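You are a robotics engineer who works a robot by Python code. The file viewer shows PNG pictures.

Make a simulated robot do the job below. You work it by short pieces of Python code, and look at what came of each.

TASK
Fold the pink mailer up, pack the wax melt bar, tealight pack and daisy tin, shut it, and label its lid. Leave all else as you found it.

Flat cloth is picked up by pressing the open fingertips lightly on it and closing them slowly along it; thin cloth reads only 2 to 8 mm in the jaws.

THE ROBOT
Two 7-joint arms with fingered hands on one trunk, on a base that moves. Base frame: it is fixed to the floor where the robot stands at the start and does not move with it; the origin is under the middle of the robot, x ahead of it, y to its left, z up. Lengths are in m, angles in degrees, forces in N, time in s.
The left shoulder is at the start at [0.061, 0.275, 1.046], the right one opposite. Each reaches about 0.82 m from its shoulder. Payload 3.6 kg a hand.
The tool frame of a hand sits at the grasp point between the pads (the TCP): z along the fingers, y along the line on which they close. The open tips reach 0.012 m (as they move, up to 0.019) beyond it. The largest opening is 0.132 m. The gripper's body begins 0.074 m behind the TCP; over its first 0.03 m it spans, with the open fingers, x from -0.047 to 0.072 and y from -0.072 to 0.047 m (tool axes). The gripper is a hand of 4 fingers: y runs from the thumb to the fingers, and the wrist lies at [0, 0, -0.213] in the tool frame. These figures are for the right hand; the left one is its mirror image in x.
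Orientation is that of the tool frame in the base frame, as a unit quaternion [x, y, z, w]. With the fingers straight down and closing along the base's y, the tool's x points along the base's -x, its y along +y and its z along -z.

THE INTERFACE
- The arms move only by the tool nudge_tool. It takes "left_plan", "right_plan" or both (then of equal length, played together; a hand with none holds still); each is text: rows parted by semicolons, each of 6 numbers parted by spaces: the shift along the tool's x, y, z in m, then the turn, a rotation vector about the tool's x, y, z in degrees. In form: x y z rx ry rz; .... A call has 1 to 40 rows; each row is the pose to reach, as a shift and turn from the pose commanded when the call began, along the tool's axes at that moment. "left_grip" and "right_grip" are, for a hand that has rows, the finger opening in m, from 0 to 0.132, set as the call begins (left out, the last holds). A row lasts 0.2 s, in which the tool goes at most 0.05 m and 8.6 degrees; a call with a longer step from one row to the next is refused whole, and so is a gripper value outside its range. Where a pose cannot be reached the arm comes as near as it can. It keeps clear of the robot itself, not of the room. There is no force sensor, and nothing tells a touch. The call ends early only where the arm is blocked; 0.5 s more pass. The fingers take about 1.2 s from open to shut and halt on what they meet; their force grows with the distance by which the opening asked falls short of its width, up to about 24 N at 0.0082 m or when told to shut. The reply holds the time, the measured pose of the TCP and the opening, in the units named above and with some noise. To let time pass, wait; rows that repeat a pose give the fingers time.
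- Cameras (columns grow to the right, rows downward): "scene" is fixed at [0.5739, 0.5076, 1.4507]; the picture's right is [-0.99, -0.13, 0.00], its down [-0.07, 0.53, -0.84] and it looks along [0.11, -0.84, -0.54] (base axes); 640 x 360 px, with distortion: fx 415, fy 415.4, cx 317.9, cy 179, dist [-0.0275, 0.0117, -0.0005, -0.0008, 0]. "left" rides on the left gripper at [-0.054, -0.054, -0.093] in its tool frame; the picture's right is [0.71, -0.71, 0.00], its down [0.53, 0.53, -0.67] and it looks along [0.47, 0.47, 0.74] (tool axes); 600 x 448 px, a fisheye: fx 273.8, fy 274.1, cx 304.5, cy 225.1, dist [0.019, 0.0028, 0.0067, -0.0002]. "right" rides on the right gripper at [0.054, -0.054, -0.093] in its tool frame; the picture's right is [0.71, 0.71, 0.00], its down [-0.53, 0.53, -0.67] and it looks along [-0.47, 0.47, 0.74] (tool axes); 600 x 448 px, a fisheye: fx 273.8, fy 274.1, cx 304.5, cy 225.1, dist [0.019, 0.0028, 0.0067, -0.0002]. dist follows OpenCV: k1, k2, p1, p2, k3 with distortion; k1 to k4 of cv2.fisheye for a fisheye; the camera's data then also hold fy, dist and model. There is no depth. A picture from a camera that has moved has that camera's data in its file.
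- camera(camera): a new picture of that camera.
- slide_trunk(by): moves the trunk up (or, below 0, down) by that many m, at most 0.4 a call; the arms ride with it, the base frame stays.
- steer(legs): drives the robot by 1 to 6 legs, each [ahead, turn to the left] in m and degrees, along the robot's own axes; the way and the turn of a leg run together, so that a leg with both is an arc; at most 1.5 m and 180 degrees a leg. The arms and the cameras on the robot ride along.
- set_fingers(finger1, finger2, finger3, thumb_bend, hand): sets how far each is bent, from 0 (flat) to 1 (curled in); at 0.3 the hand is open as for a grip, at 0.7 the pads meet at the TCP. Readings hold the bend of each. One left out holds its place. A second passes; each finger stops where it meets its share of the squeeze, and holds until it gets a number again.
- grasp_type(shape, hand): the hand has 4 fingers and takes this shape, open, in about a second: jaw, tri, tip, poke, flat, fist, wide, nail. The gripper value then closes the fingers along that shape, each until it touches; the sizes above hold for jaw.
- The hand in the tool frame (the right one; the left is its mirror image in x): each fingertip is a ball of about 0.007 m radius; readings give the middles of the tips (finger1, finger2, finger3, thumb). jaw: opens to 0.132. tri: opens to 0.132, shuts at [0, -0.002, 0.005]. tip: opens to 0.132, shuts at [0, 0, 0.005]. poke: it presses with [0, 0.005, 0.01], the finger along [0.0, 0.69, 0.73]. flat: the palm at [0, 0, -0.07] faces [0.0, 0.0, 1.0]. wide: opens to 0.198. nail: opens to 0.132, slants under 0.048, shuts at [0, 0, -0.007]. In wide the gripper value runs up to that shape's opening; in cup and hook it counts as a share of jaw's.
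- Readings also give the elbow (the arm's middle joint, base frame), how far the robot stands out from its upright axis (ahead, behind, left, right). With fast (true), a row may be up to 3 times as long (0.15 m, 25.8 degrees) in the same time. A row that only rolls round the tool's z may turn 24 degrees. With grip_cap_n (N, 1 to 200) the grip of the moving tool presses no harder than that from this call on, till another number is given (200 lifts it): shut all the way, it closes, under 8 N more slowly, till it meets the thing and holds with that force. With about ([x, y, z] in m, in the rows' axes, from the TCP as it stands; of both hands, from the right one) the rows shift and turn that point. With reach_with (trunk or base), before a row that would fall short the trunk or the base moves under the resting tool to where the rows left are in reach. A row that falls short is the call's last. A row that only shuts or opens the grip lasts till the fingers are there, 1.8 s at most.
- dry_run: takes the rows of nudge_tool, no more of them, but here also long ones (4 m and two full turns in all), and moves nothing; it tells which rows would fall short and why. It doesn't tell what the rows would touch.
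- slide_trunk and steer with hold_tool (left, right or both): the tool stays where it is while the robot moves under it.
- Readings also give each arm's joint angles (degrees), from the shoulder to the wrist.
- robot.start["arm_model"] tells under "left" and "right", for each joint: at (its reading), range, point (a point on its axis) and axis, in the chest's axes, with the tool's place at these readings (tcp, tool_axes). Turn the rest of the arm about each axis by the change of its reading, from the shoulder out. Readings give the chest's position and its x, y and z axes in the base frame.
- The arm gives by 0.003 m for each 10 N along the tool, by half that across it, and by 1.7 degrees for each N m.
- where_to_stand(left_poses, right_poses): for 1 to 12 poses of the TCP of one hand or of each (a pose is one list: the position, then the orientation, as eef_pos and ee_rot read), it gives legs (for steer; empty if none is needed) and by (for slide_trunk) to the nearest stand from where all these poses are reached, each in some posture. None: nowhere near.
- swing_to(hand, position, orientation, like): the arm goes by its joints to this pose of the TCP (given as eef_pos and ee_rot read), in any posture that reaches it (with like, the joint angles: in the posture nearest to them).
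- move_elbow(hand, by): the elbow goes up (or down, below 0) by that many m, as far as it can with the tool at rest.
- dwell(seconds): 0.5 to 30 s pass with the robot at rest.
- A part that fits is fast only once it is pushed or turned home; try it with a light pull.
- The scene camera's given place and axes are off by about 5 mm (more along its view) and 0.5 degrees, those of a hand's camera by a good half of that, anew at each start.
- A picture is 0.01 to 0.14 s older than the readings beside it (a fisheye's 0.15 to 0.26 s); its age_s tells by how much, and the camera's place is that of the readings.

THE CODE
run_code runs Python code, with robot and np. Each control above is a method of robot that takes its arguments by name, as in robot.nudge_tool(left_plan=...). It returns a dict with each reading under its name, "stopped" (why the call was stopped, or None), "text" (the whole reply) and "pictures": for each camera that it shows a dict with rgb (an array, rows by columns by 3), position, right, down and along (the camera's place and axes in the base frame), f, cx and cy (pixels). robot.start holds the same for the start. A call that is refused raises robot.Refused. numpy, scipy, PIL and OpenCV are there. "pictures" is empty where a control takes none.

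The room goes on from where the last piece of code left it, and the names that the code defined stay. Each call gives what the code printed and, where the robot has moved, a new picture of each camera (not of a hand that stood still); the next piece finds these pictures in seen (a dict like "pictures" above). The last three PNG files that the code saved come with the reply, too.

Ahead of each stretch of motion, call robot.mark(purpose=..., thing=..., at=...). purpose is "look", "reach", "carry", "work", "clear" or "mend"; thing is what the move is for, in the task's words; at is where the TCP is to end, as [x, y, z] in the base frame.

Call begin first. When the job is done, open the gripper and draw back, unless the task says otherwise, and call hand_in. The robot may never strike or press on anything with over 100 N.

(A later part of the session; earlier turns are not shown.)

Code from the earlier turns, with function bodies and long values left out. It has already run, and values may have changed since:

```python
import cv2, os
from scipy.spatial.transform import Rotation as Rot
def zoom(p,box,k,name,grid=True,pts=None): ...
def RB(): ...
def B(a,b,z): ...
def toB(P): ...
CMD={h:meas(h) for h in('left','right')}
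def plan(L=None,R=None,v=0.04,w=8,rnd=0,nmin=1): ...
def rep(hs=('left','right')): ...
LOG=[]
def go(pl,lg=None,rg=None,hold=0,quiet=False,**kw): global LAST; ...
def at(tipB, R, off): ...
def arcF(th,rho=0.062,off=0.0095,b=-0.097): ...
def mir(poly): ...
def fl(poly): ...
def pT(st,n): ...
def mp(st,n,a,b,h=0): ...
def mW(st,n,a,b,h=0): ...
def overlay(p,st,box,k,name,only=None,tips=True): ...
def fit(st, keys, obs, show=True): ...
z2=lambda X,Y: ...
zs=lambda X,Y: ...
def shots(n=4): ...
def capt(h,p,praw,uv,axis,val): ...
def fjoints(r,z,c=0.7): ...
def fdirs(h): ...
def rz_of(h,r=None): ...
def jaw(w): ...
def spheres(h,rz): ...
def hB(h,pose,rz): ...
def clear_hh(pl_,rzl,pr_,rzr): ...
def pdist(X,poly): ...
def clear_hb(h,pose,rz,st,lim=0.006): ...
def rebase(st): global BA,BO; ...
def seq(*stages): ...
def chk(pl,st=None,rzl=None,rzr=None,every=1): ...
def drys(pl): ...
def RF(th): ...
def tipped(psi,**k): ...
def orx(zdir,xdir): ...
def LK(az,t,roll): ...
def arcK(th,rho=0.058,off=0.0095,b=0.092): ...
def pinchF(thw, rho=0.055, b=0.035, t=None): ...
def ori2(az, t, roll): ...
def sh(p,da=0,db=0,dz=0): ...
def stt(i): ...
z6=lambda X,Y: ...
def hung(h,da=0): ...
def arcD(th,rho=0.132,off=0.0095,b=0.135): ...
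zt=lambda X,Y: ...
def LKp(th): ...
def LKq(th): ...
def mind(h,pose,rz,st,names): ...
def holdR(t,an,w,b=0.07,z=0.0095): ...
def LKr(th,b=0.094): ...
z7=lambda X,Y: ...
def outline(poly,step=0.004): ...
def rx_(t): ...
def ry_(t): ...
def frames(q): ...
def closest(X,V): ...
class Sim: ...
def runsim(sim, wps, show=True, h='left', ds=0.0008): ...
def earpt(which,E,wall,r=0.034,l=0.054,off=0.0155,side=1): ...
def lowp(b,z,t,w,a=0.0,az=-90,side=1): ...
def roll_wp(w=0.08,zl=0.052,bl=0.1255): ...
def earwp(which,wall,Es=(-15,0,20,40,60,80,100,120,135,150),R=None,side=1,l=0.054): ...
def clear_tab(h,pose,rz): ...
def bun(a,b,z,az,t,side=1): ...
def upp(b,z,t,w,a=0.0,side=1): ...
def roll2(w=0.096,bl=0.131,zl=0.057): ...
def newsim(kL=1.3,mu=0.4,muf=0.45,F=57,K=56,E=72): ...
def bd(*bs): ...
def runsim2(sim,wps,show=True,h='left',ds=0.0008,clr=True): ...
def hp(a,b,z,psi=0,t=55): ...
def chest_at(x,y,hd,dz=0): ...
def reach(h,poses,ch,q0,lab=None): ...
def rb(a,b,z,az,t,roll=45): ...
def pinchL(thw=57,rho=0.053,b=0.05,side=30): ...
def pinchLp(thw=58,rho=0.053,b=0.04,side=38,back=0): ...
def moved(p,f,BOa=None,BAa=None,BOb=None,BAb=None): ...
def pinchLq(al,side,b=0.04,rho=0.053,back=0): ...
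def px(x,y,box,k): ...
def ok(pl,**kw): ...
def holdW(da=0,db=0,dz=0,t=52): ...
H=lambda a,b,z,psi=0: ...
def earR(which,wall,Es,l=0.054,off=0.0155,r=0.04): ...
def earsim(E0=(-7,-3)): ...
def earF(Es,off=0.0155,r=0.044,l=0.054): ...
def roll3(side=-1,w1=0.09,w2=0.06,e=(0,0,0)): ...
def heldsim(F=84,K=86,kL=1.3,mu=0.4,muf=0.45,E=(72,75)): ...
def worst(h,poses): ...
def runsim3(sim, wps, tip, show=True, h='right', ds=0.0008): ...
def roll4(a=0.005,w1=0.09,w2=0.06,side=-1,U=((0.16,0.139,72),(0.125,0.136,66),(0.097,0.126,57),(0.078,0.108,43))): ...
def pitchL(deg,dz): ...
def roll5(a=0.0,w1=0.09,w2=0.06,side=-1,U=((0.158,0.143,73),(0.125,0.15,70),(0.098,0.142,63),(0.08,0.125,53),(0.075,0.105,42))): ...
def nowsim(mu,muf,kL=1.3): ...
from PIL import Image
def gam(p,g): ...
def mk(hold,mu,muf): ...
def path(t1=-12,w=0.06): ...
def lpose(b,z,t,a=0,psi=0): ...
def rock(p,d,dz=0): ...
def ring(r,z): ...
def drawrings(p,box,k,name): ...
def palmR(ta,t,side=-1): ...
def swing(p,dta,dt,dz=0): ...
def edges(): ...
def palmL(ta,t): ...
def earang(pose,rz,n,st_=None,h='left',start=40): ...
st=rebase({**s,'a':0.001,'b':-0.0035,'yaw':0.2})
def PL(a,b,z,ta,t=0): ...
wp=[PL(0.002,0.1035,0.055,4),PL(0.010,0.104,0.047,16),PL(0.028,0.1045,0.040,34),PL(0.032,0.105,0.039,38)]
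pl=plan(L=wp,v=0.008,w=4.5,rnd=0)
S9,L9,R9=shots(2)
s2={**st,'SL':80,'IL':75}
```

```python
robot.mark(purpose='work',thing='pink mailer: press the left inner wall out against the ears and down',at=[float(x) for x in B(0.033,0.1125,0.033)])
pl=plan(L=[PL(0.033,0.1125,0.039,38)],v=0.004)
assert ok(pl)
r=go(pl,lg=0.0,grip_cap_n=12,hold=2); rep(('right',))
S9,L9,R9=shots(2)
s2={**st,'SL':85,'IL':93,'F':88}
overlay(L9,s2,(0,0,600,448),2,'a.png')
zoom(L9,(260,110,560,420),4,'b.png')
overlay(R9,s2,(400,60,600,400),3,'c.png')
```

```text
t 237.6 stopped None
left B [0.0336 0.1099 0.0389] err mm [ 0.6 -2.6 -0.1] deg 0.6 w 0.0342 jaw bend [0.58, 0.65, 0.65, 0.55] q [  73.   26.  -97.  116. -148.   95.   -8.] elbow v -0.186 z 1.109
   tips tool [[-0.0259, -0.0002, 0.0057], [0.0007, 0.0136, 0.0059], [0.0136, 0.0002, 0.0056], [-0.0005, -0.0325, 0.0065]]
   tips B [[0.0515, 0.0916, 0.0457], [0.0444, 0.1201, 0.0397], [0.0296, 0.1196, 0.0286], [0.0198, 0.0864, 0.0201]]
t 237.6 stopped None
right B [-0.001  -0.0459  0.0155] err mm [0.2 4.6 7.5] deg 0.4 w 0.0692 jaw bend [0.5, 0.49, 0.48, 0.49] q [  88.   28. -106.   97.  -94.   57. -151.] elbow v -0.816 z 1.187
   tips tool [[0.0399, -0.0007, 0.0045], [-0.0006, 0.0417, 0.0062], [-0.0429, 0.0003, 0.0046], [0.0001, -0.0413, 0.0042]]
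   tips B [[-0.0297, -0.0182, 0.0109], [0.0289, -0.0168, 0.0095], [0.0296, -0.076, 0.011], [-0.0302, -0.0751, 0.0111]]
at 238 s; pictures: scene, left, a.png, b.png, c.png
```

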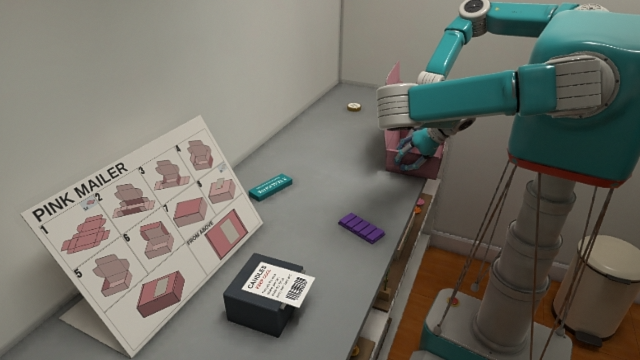

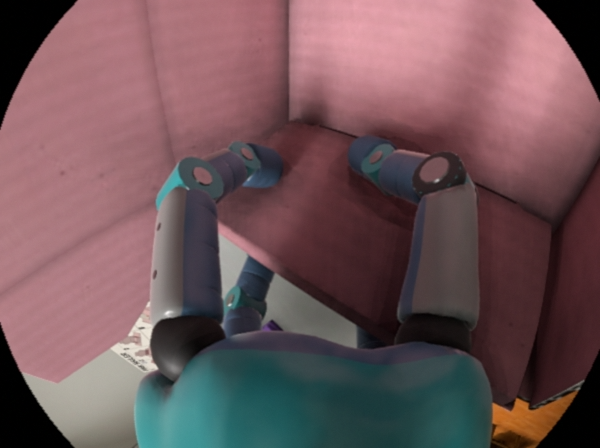

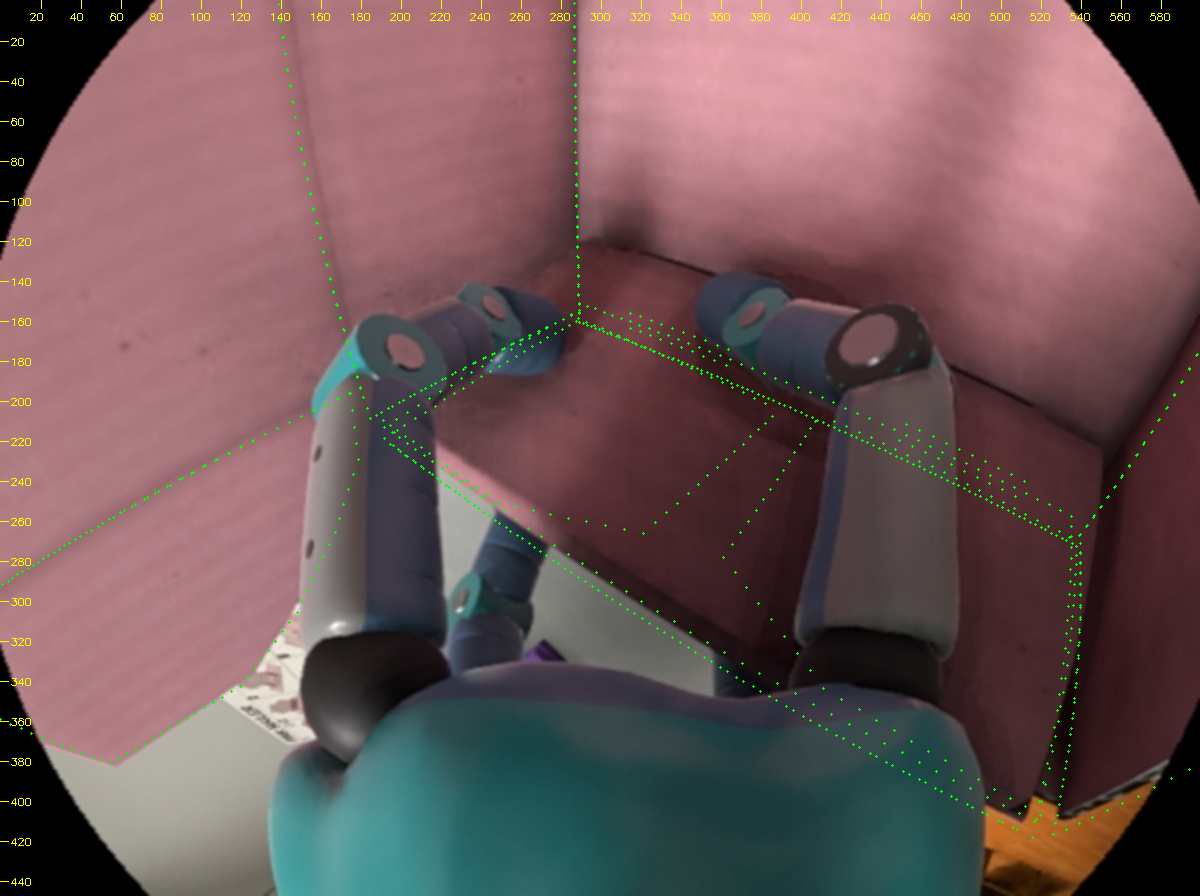

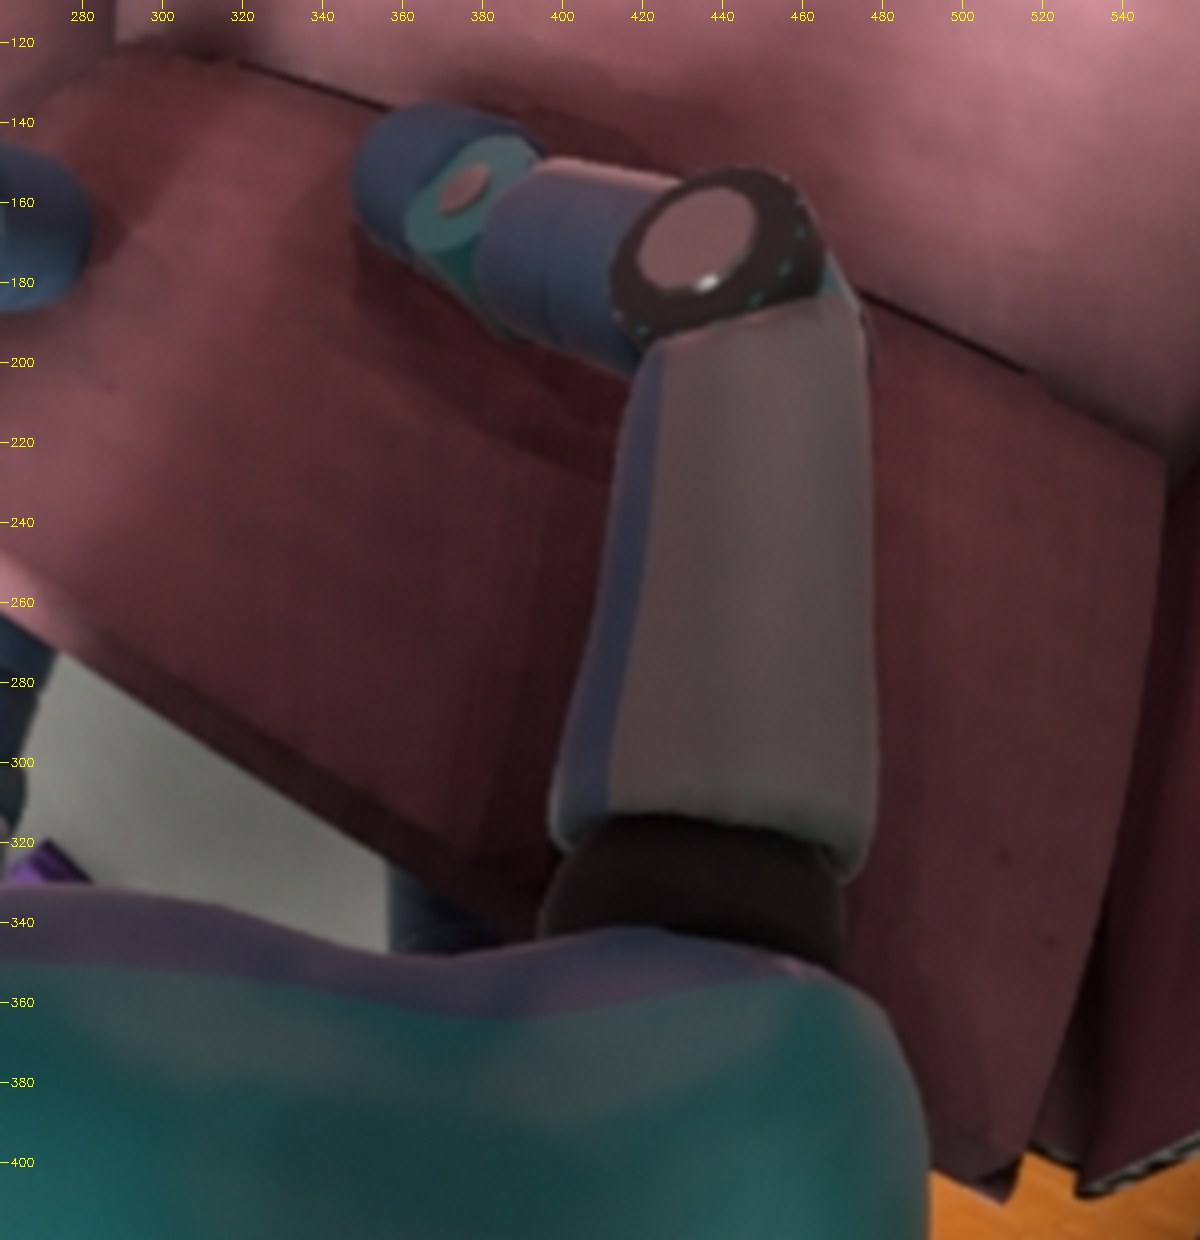

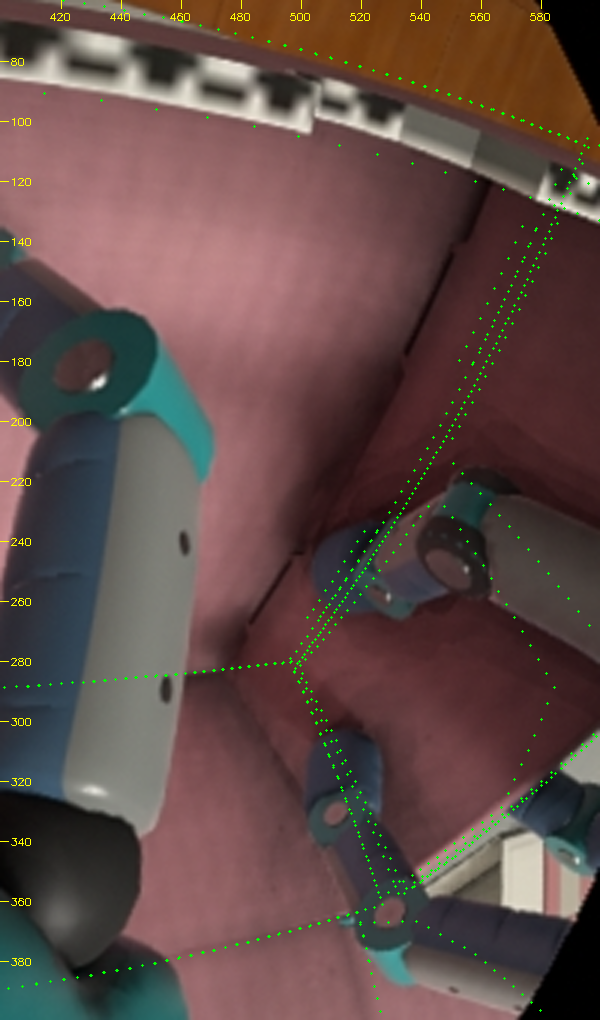

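```python
pl=plan(L=[PL(0.033,0.1135,0.0445,38)],v=0.002)
assert ok(pl)
r=go(pl,hold=2); rep(('right',))
S9,L9,R9=shots(2)
overlay(L9,s2,(0,0,600,448),2,'a.png')
zoom(L9,(260,110,560,420),4,'b.png')
overlay(R9,s2,(400,60,600,400),3,'c.png')
```

```text
t 239.1 stopped None
left B [0.0351 0.1145 0.0419] err mm [ 2.1  1.  -2.6] deg 0.3 w 0.0288 jaw bend [0.63, 0.7, 0.71, 0.59] q [  73.   26.  -97.  117. -147.   95.   -8.] elbow v -0.180 z 1.112
   tips tool [[-0.019, -0.0001, 0.0029], [-0.0001, 0.0088, 0.0046], [0.0088, -0.0004, 0.0029], [0.0007, -0.0205, 0.0033]]
   tips B [[0.0475, 0.1009, 0.0478], [0.0429, 0.1206, 0.0421], [0.0318, 0.1204, 0.0356], [0.0253, 0.1004, 0.0302]]
t 239.1 stopped None
right B [-0.002  -0.0482  0.0156] err mm [-0.8  2.2  7.6] deg 0.5 w 0.0701 jaw bend [0.49, 0.49, 0.48, 0.49] q [  88.   28. -106.   97.  -94.   57. -151.] elbow v -0.816 z 1.188
   tips tool [[0.0422, 0.0004, 0.0055], [0.0002, 0.0418, 0.0051], [-0.042, 0.0006, 0.0064], [-0.0004, -0.0419, 0.0046]]
   tips B [[-0.0316, -0.0182, 0.0101], [0.0274, -0.0184, 0.0108], [0.0283, -0.0774, 0.0092], [-0.0312, -0.0782, 0.0107]]
at 239 s; pictures: scene, left, a.png, b.png, c.png
```

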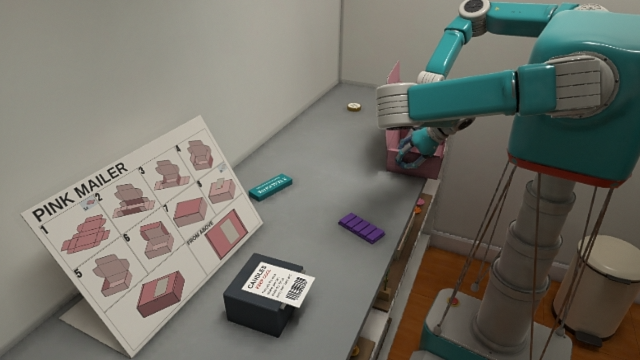

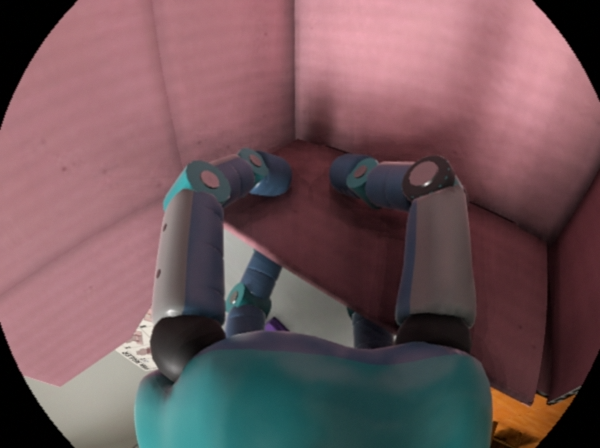

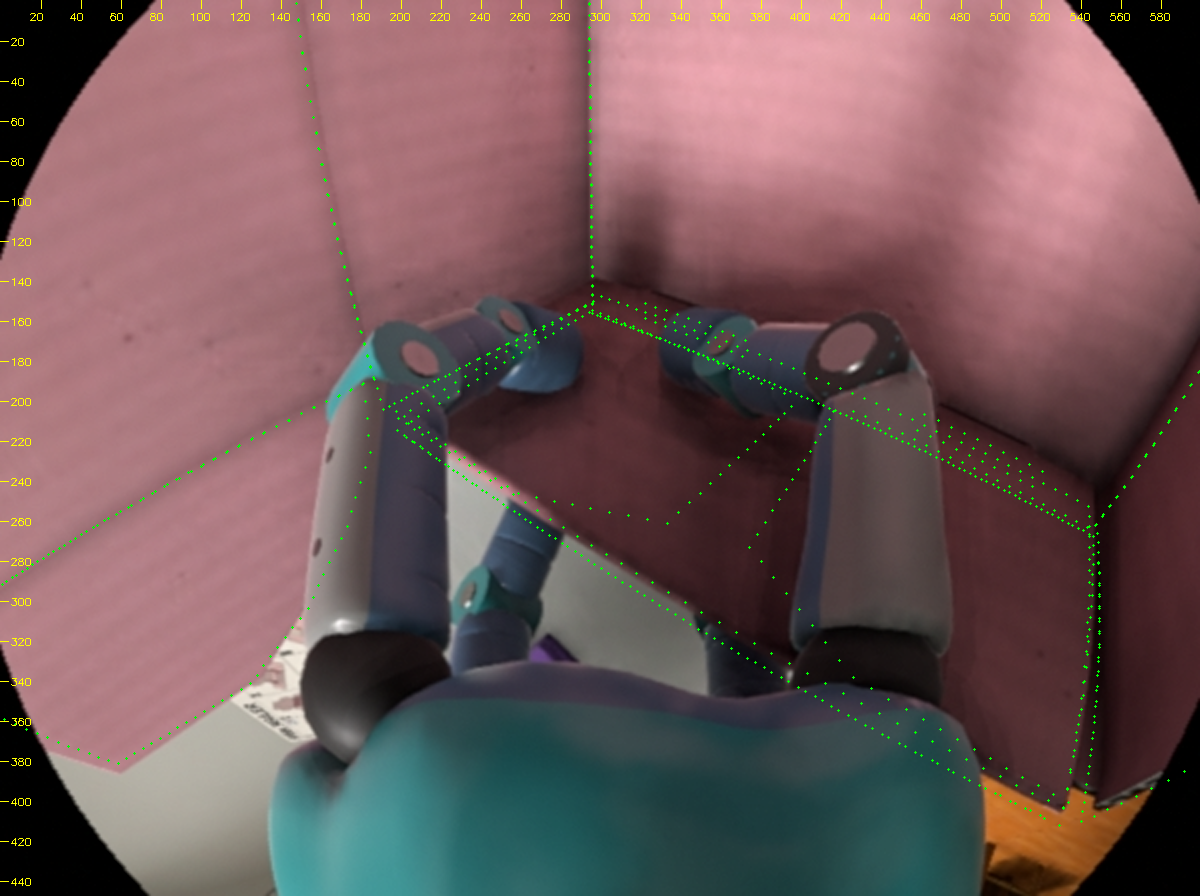

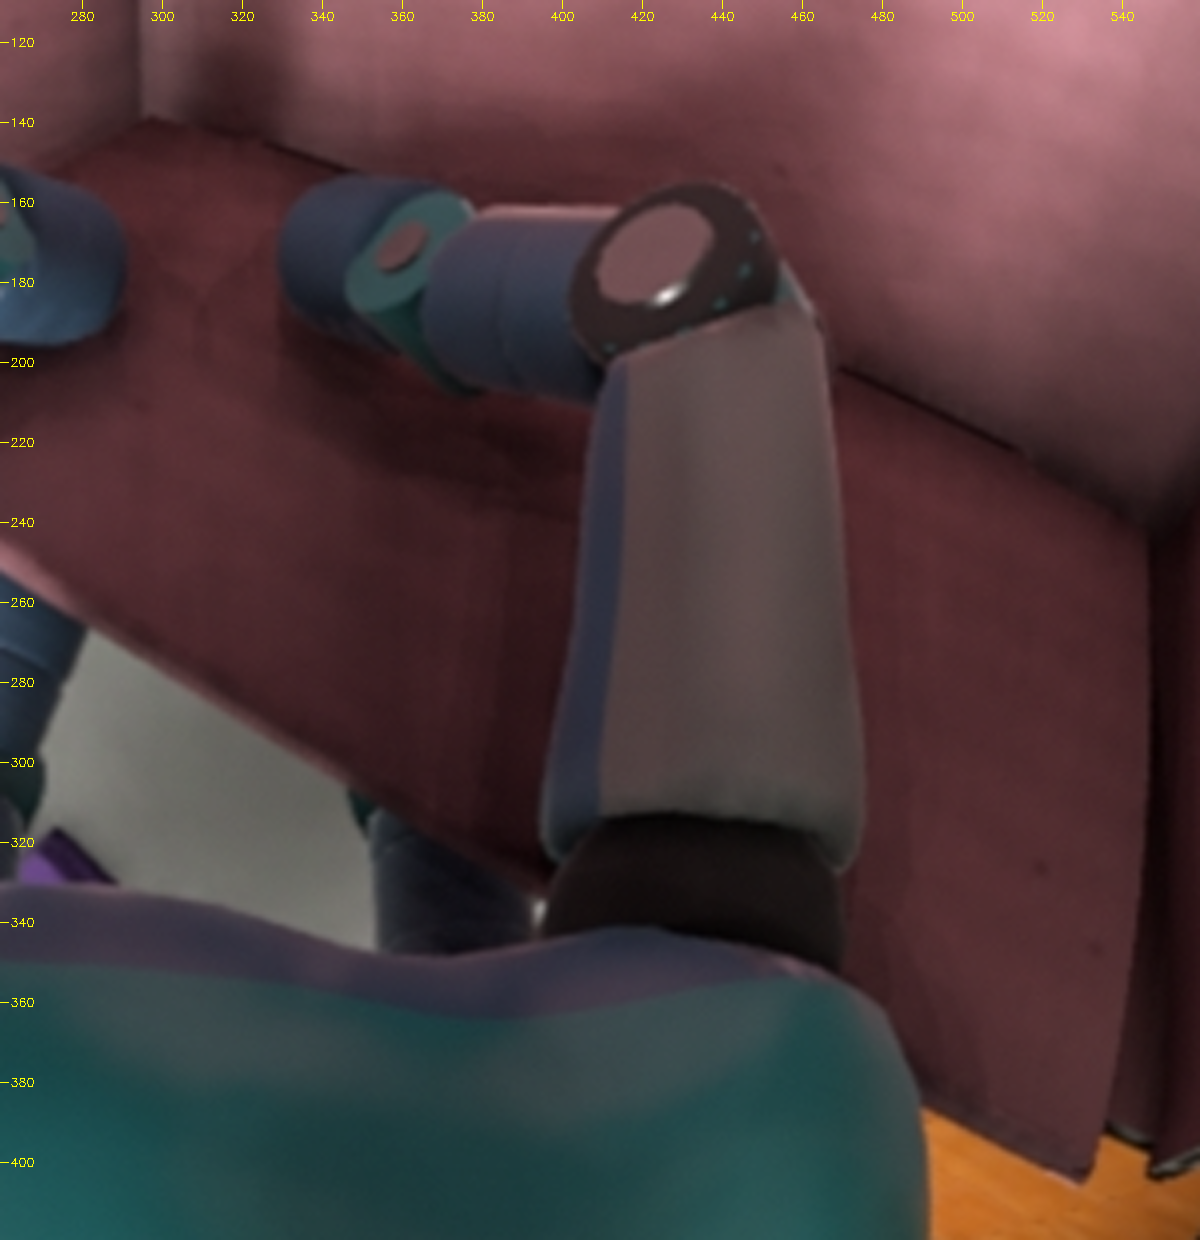

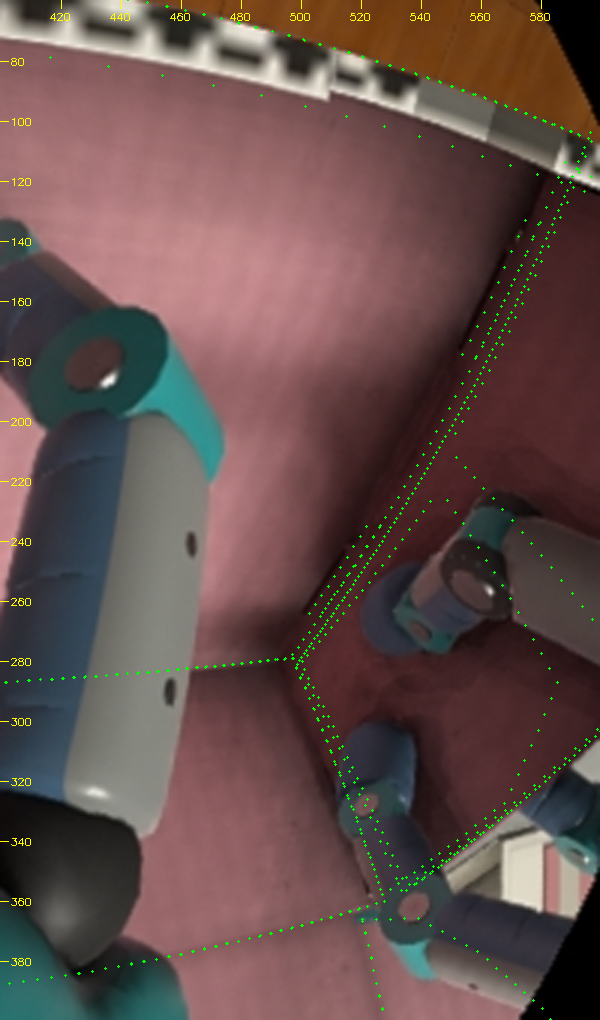

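```python
obs=[(L9,'F',-0.1453,0.1128,(548,401)),(L9,'F',(-0.1453,0.1),(-0.1453,-0.1),(582,386)),(L9,'base',(0.0735,0.1),(0.0735,-0.1),(294,20)),(L9,'base',(0.0735,0.1),(0.0735,-0.1),(295,125)),
(L9,'base',(-0.0735,0.1),(-0.0735,-0.1),(590,190)),(L9,'IL',(0.0686,0.2647),(-0.0686,0.2647),(330,145)),(L9,'IL',(0.0686,0.2647),(-0.0686,0.2647),(500,215)),(L9,'IL',-0.0715,0.1932,(531,402)),(L9,'IL',0.0686,0.262,(297,139)),
(L9,'IL',(0.07,0.1932),(-0.07,0.1932),(285,268)),(R9,'base',(0.0735,0.1),(0.0735,-0.1),(300,290))]
s=fit({**s2,'SL':70,'IL':105},['a','b','F','SL','IL'],obs)
print(mp(s,'IL',0.04,0.2647)-[s['a'],s['b'],0],mp(s,'IL',0.04,0.1932)-[s['a'],s['b'],0])
overlay(L9,s,(260,110,600,440),3,'b.png')
overlay(R9,s,(0,0,600,448),2,'c.png')
```

```text
{'a': 0.002, 'b': -0.0048, 'F': 87.7, 'SL': 61.3, 'IL': 114.5} res [3.2 0.2 1.5 1.3 0.6 1.3 0.  3.4 2.7 2.3 0.8]
[0.04       0.10579825 0.00456554] [0.04       0.11168046 0.07582317]
at 239 s; pictures: b.png, c.png
```

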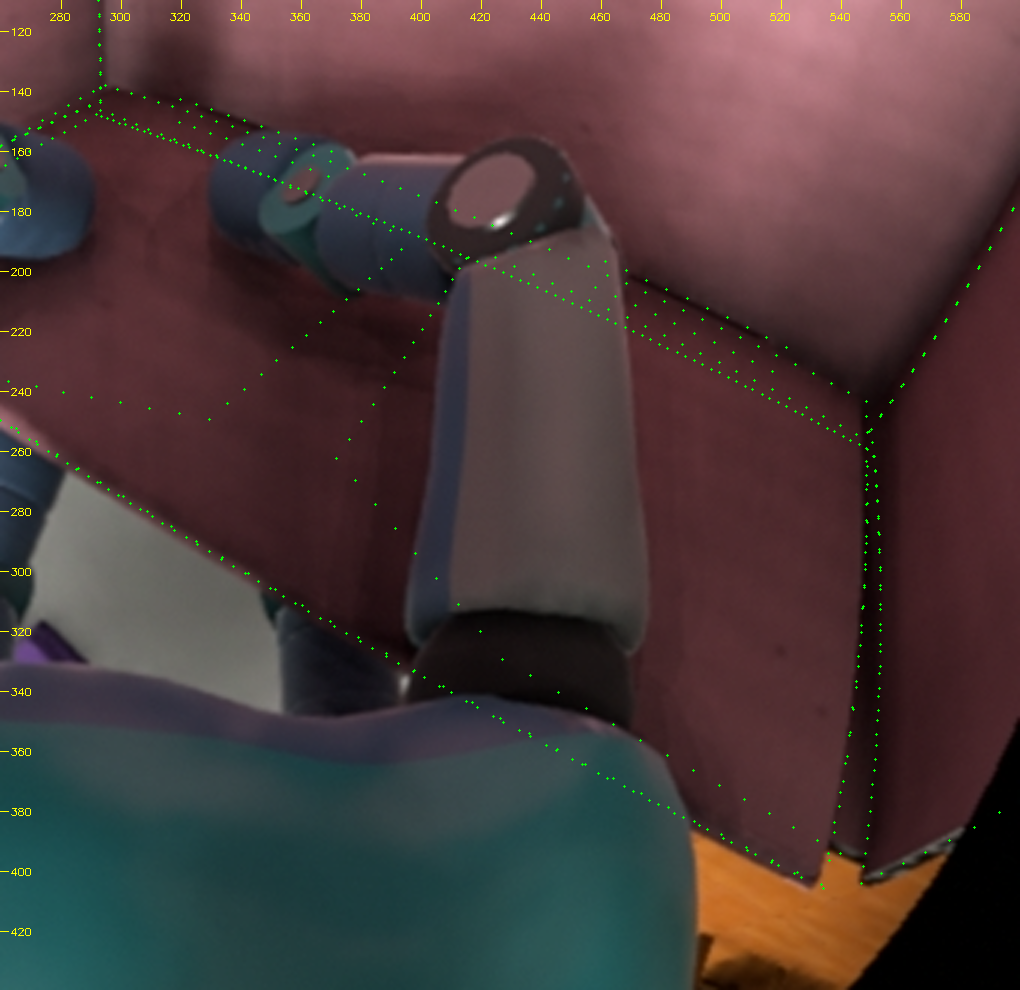

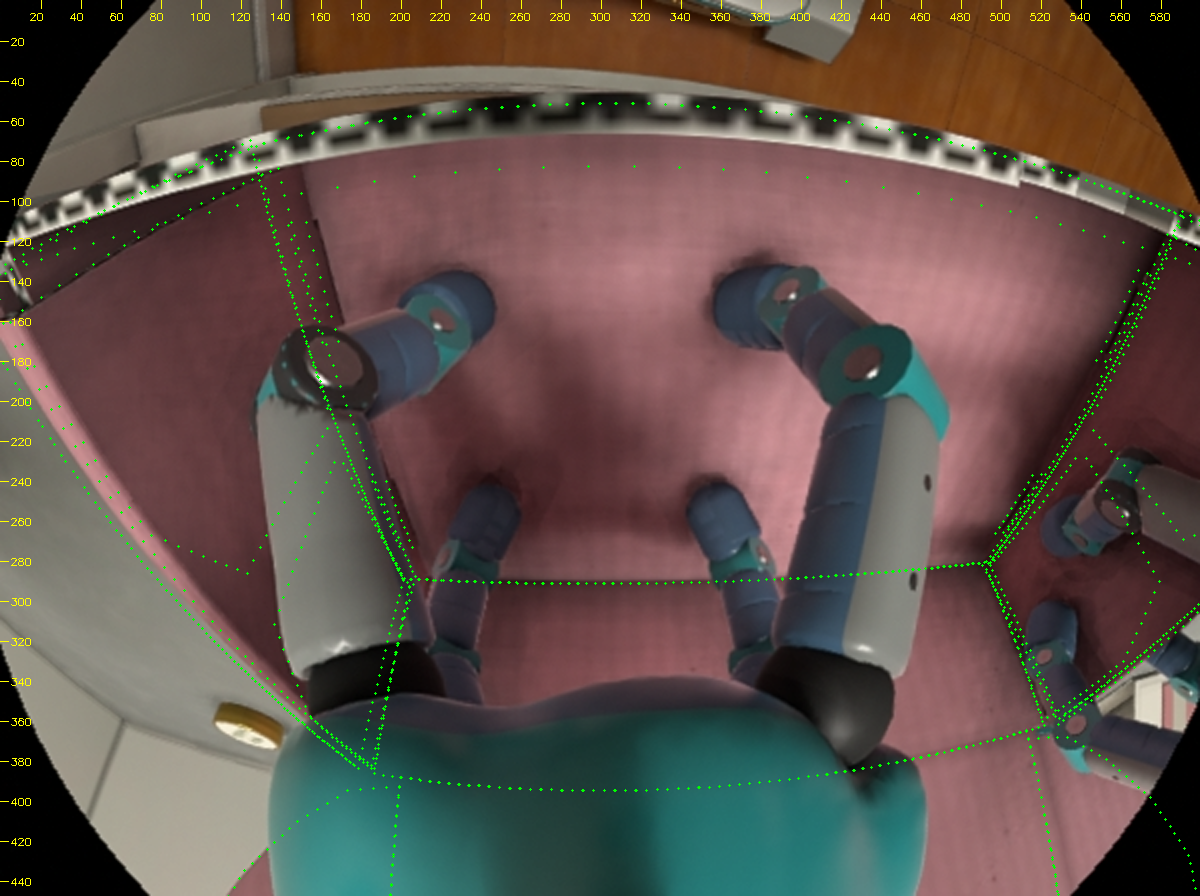

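```python
Lp,Rp=L9,R9
pl=plan(L=[PL(0.033,0.1130,0.0430,38)],v=0.002)
assert ok(pl)
r=go(pl,lg=0.0,grip_cap_n=22,hold=2); rep(('right',))
S9,L9,R9=shots(2)
def side(pa,pb,box,k,name,g=0.6):
    x0,y0,x1,y1=box
    f=lambda p:(255*(cv2.resize(p['rgb'][y0:y1,x0:x1],None,fx=k,fy=k,interpolation=cv2.INTER_CUBIC)/255.)**g).astype(np.uint8)
    Image.fromarray(np.concatenate([f(pa),f(pb)],1)).save(name)
side(Lp,L9,(440,170,580,280),5,'a.png')
side(Rp,R9,(480,110,600,300),5,'b.png')
side(Lp,L9,(270,110,390,200),5,'c.png')
```

```text
t 240.2 stopped None
left B [0.0367 0.114  0.0424] err mm [ 3.7  1.  -0.6] deg 0.2 w 0.0276 jaw bend [0.64, 0.71, 0.71, 0.6] q [  73.   26.  -97.  117. -147.   95.   -8.] elbow v -0.182 z 1.107
   tips tool [[-0.0178, -0.0001, 0.0035], [-0.0009, 0.0065, 0.0022], [0.0069, 0.0002, 0.0029], [0.0005, -0.0176, 0.0016]]
   tips B [[0.0487, 0.1013, 0.0473], [0.0422, 0.1179, 0.0439], [0.0347, 0.119, 0.0372], [0.0276, 0.1019, 0.0333]]
t 240.2 stopped None
right B [-0.0021 -0.0482  0.0151] err mm [-0.9  2.3  7.1] deg 0.4 w 0.07 jaw bend [0.49, 0.49, 0.48, 0.49] q [  88.   28. -106.   97.  -94.   57. -151.] elbow v -0.816 z 1.188
   tips tool [[0.0422, 0.0004, 0.0055], [0.0002, 0.0418, 0.0051], [-0.0422, 0.0, 0.0052], [-0.0004, -0.0419, 0.0046]]
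   tips B [[-0.0317, -0.0181, 0.0096], [0.0273, -0.0184, 0.0102], [0.0279, -0.0779, 0.0099], [-0.0313, -0.0781, 0.0103]]
at 240 s; pictures: scene, a.png, b.png, c.png
```

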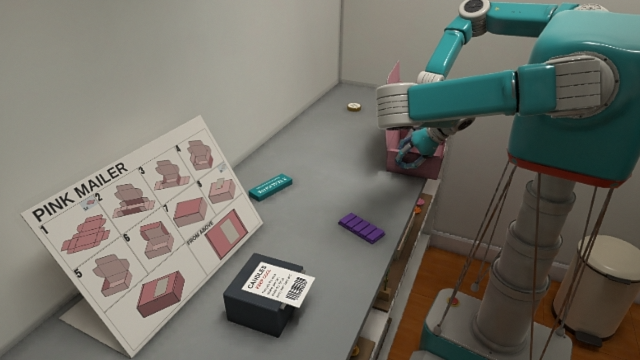

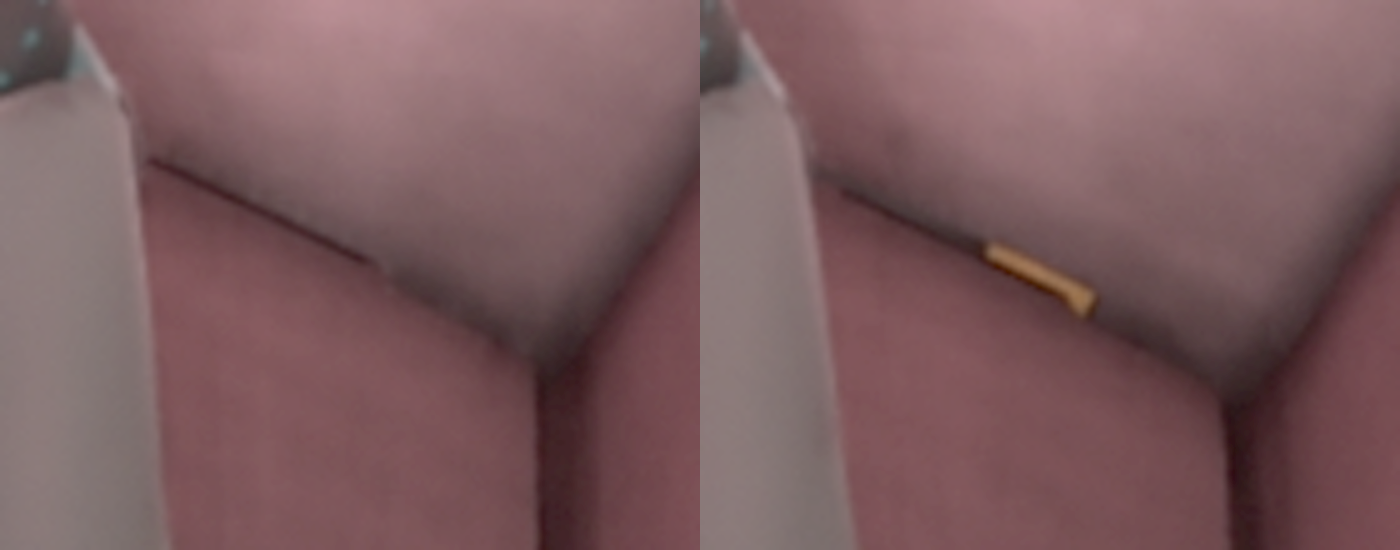

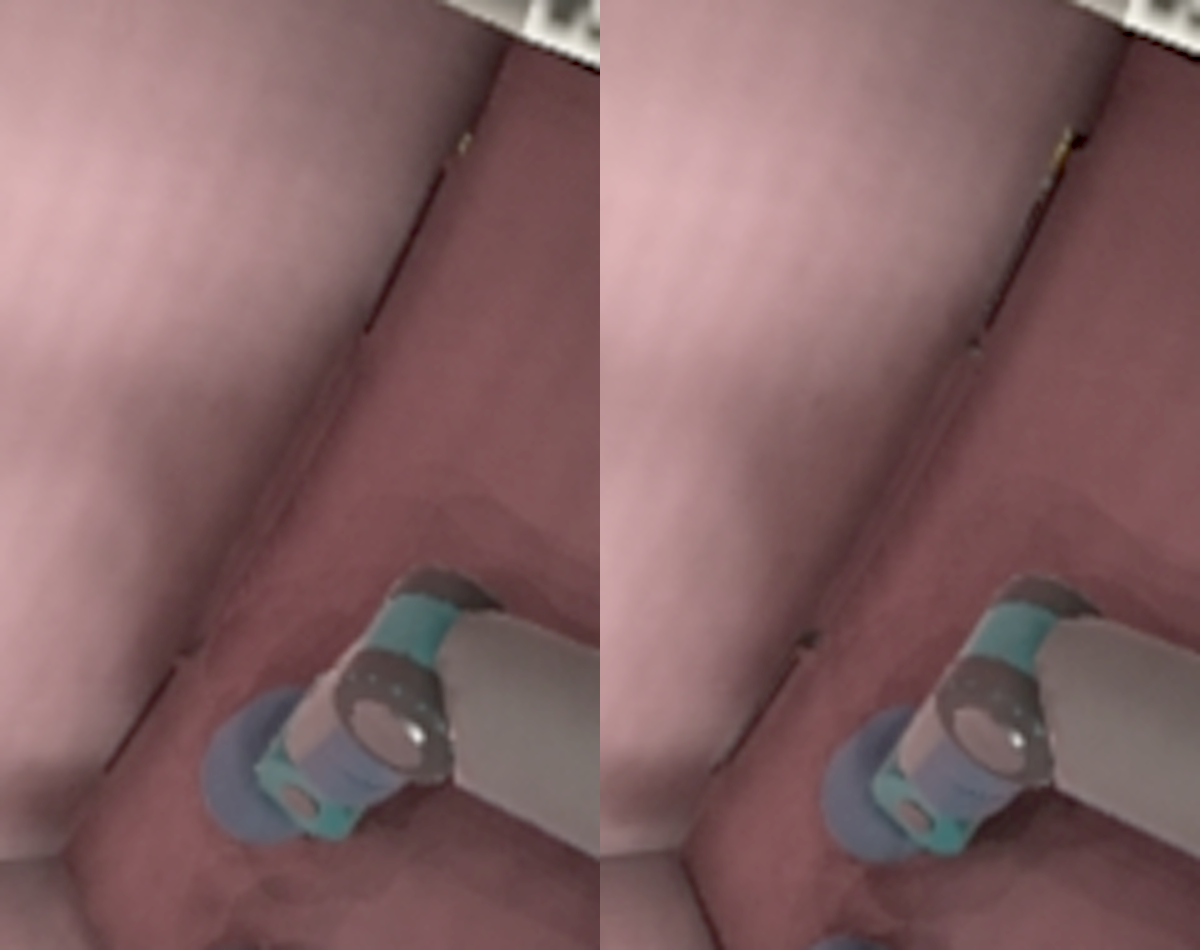

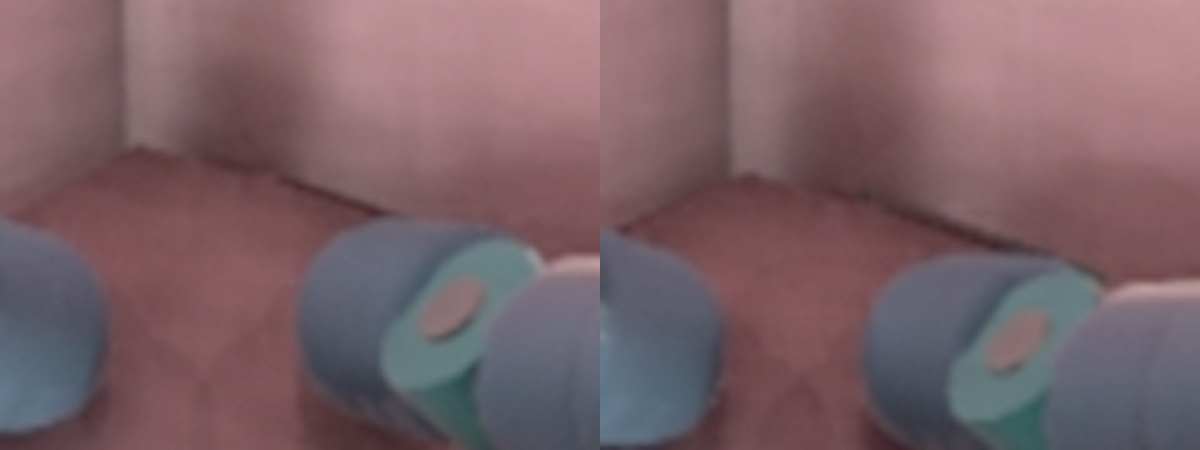

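```python
Lp,Rp=L9,R9
pl=plan(L=[PL(0.033,0.1125,0.034,38)],v=0.004)
assert ok(pl)
r=go(pl)
pl=plan(L=[PL(0.033,0.1125,0.020,38)],v=0.004)
assert ok(pl)
r=go(pl,lg=0.0,grip_cap_n=12,hold=1); rep(('right',))
S9,L9,R9=shots(2)
side(Lp,L9,(440,150,600,420),4,'a.png')
side(Rp,R9,(480,110,600,380),4,'b.png')
side(Lp,L9,(180,110,390,300),3,'c.png')
```

```text
t 241.2 stopped None
left B [0.0363 0.1137 0.0409] err mm [3.3 1.2 6.9] deg 0.7 w 0.0278 jaw bend [0.64, 0.71, 0.71, 0.6] q [  73.   26.  -98.  117. -148.   96.   -8.] elbow v -0.181 z 1.105
   tips tool [[-0.0178, -0.0001, 0.0035], [-0.0009, 0.0065, 0.0022], [0.0069, 0.0002, 0.0029], [0.0005, -0.0176, 0.0016]]
   tips B [[0.0483, 0.1011, 0.046], [0.0418, 0.1177, 0.0424], [0.0344, 0.1187, 0.0357], [0.0274, 0.1016, 0.0317]]
t 242.8 stopped None
left B [0.0356 0.1142 0.0314] err mm [ 2.6  1.7 11.4] deg 1.0 w 0.0308 jaw bend [0.64, 0.71, 0.71, 0.59] q [  72.   26.  -98.  115. -150.   95.   -8.] elbow v -0.184 z 1.100
   tips tool [[-0.0186, 0.0001, 0.0018], [-0.0001, 0.0077, 0.0013], [0.0067, 0.0002, 0.0013], [0.0003, -0.0195, 0.0013]]
   tips B [[0.0471, 0.1012, 0.0384], [0.0407, 0.1197, 0.0338], [0.0328, 0.1191, 0.0275], [0.0256, 0.1006, 0.0217]]
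t 242.8 stopped None
right B [-0.0013 -0.0475  0.0147] err mm [-0.1  3.   6.7] deg 0.4 w 0.0699 jaw bend [0.49, 0.49, 0.48, 0.49] q [  88.   28. -106.   96.  -94.   57. -151.] elbow v -0.820 z 1.188
   tips tool [[0.0422, 0.0004, 0.0055], [0.0002, 0.0418, 0.0051], [-0.0422, 0.0, 0.0052], [0.0004, -0.0409, 0.0052]]
   tips B [[-0.0309, -0.0174, 0.0091], [0.0281, -0.0178, 0.0098], [0.0286, -0.0773, 0.0096], [-0.0304, -0.0761, 0.0093]]
at 243 s; pictures: scene, left, a.png, b.png, c.png
```

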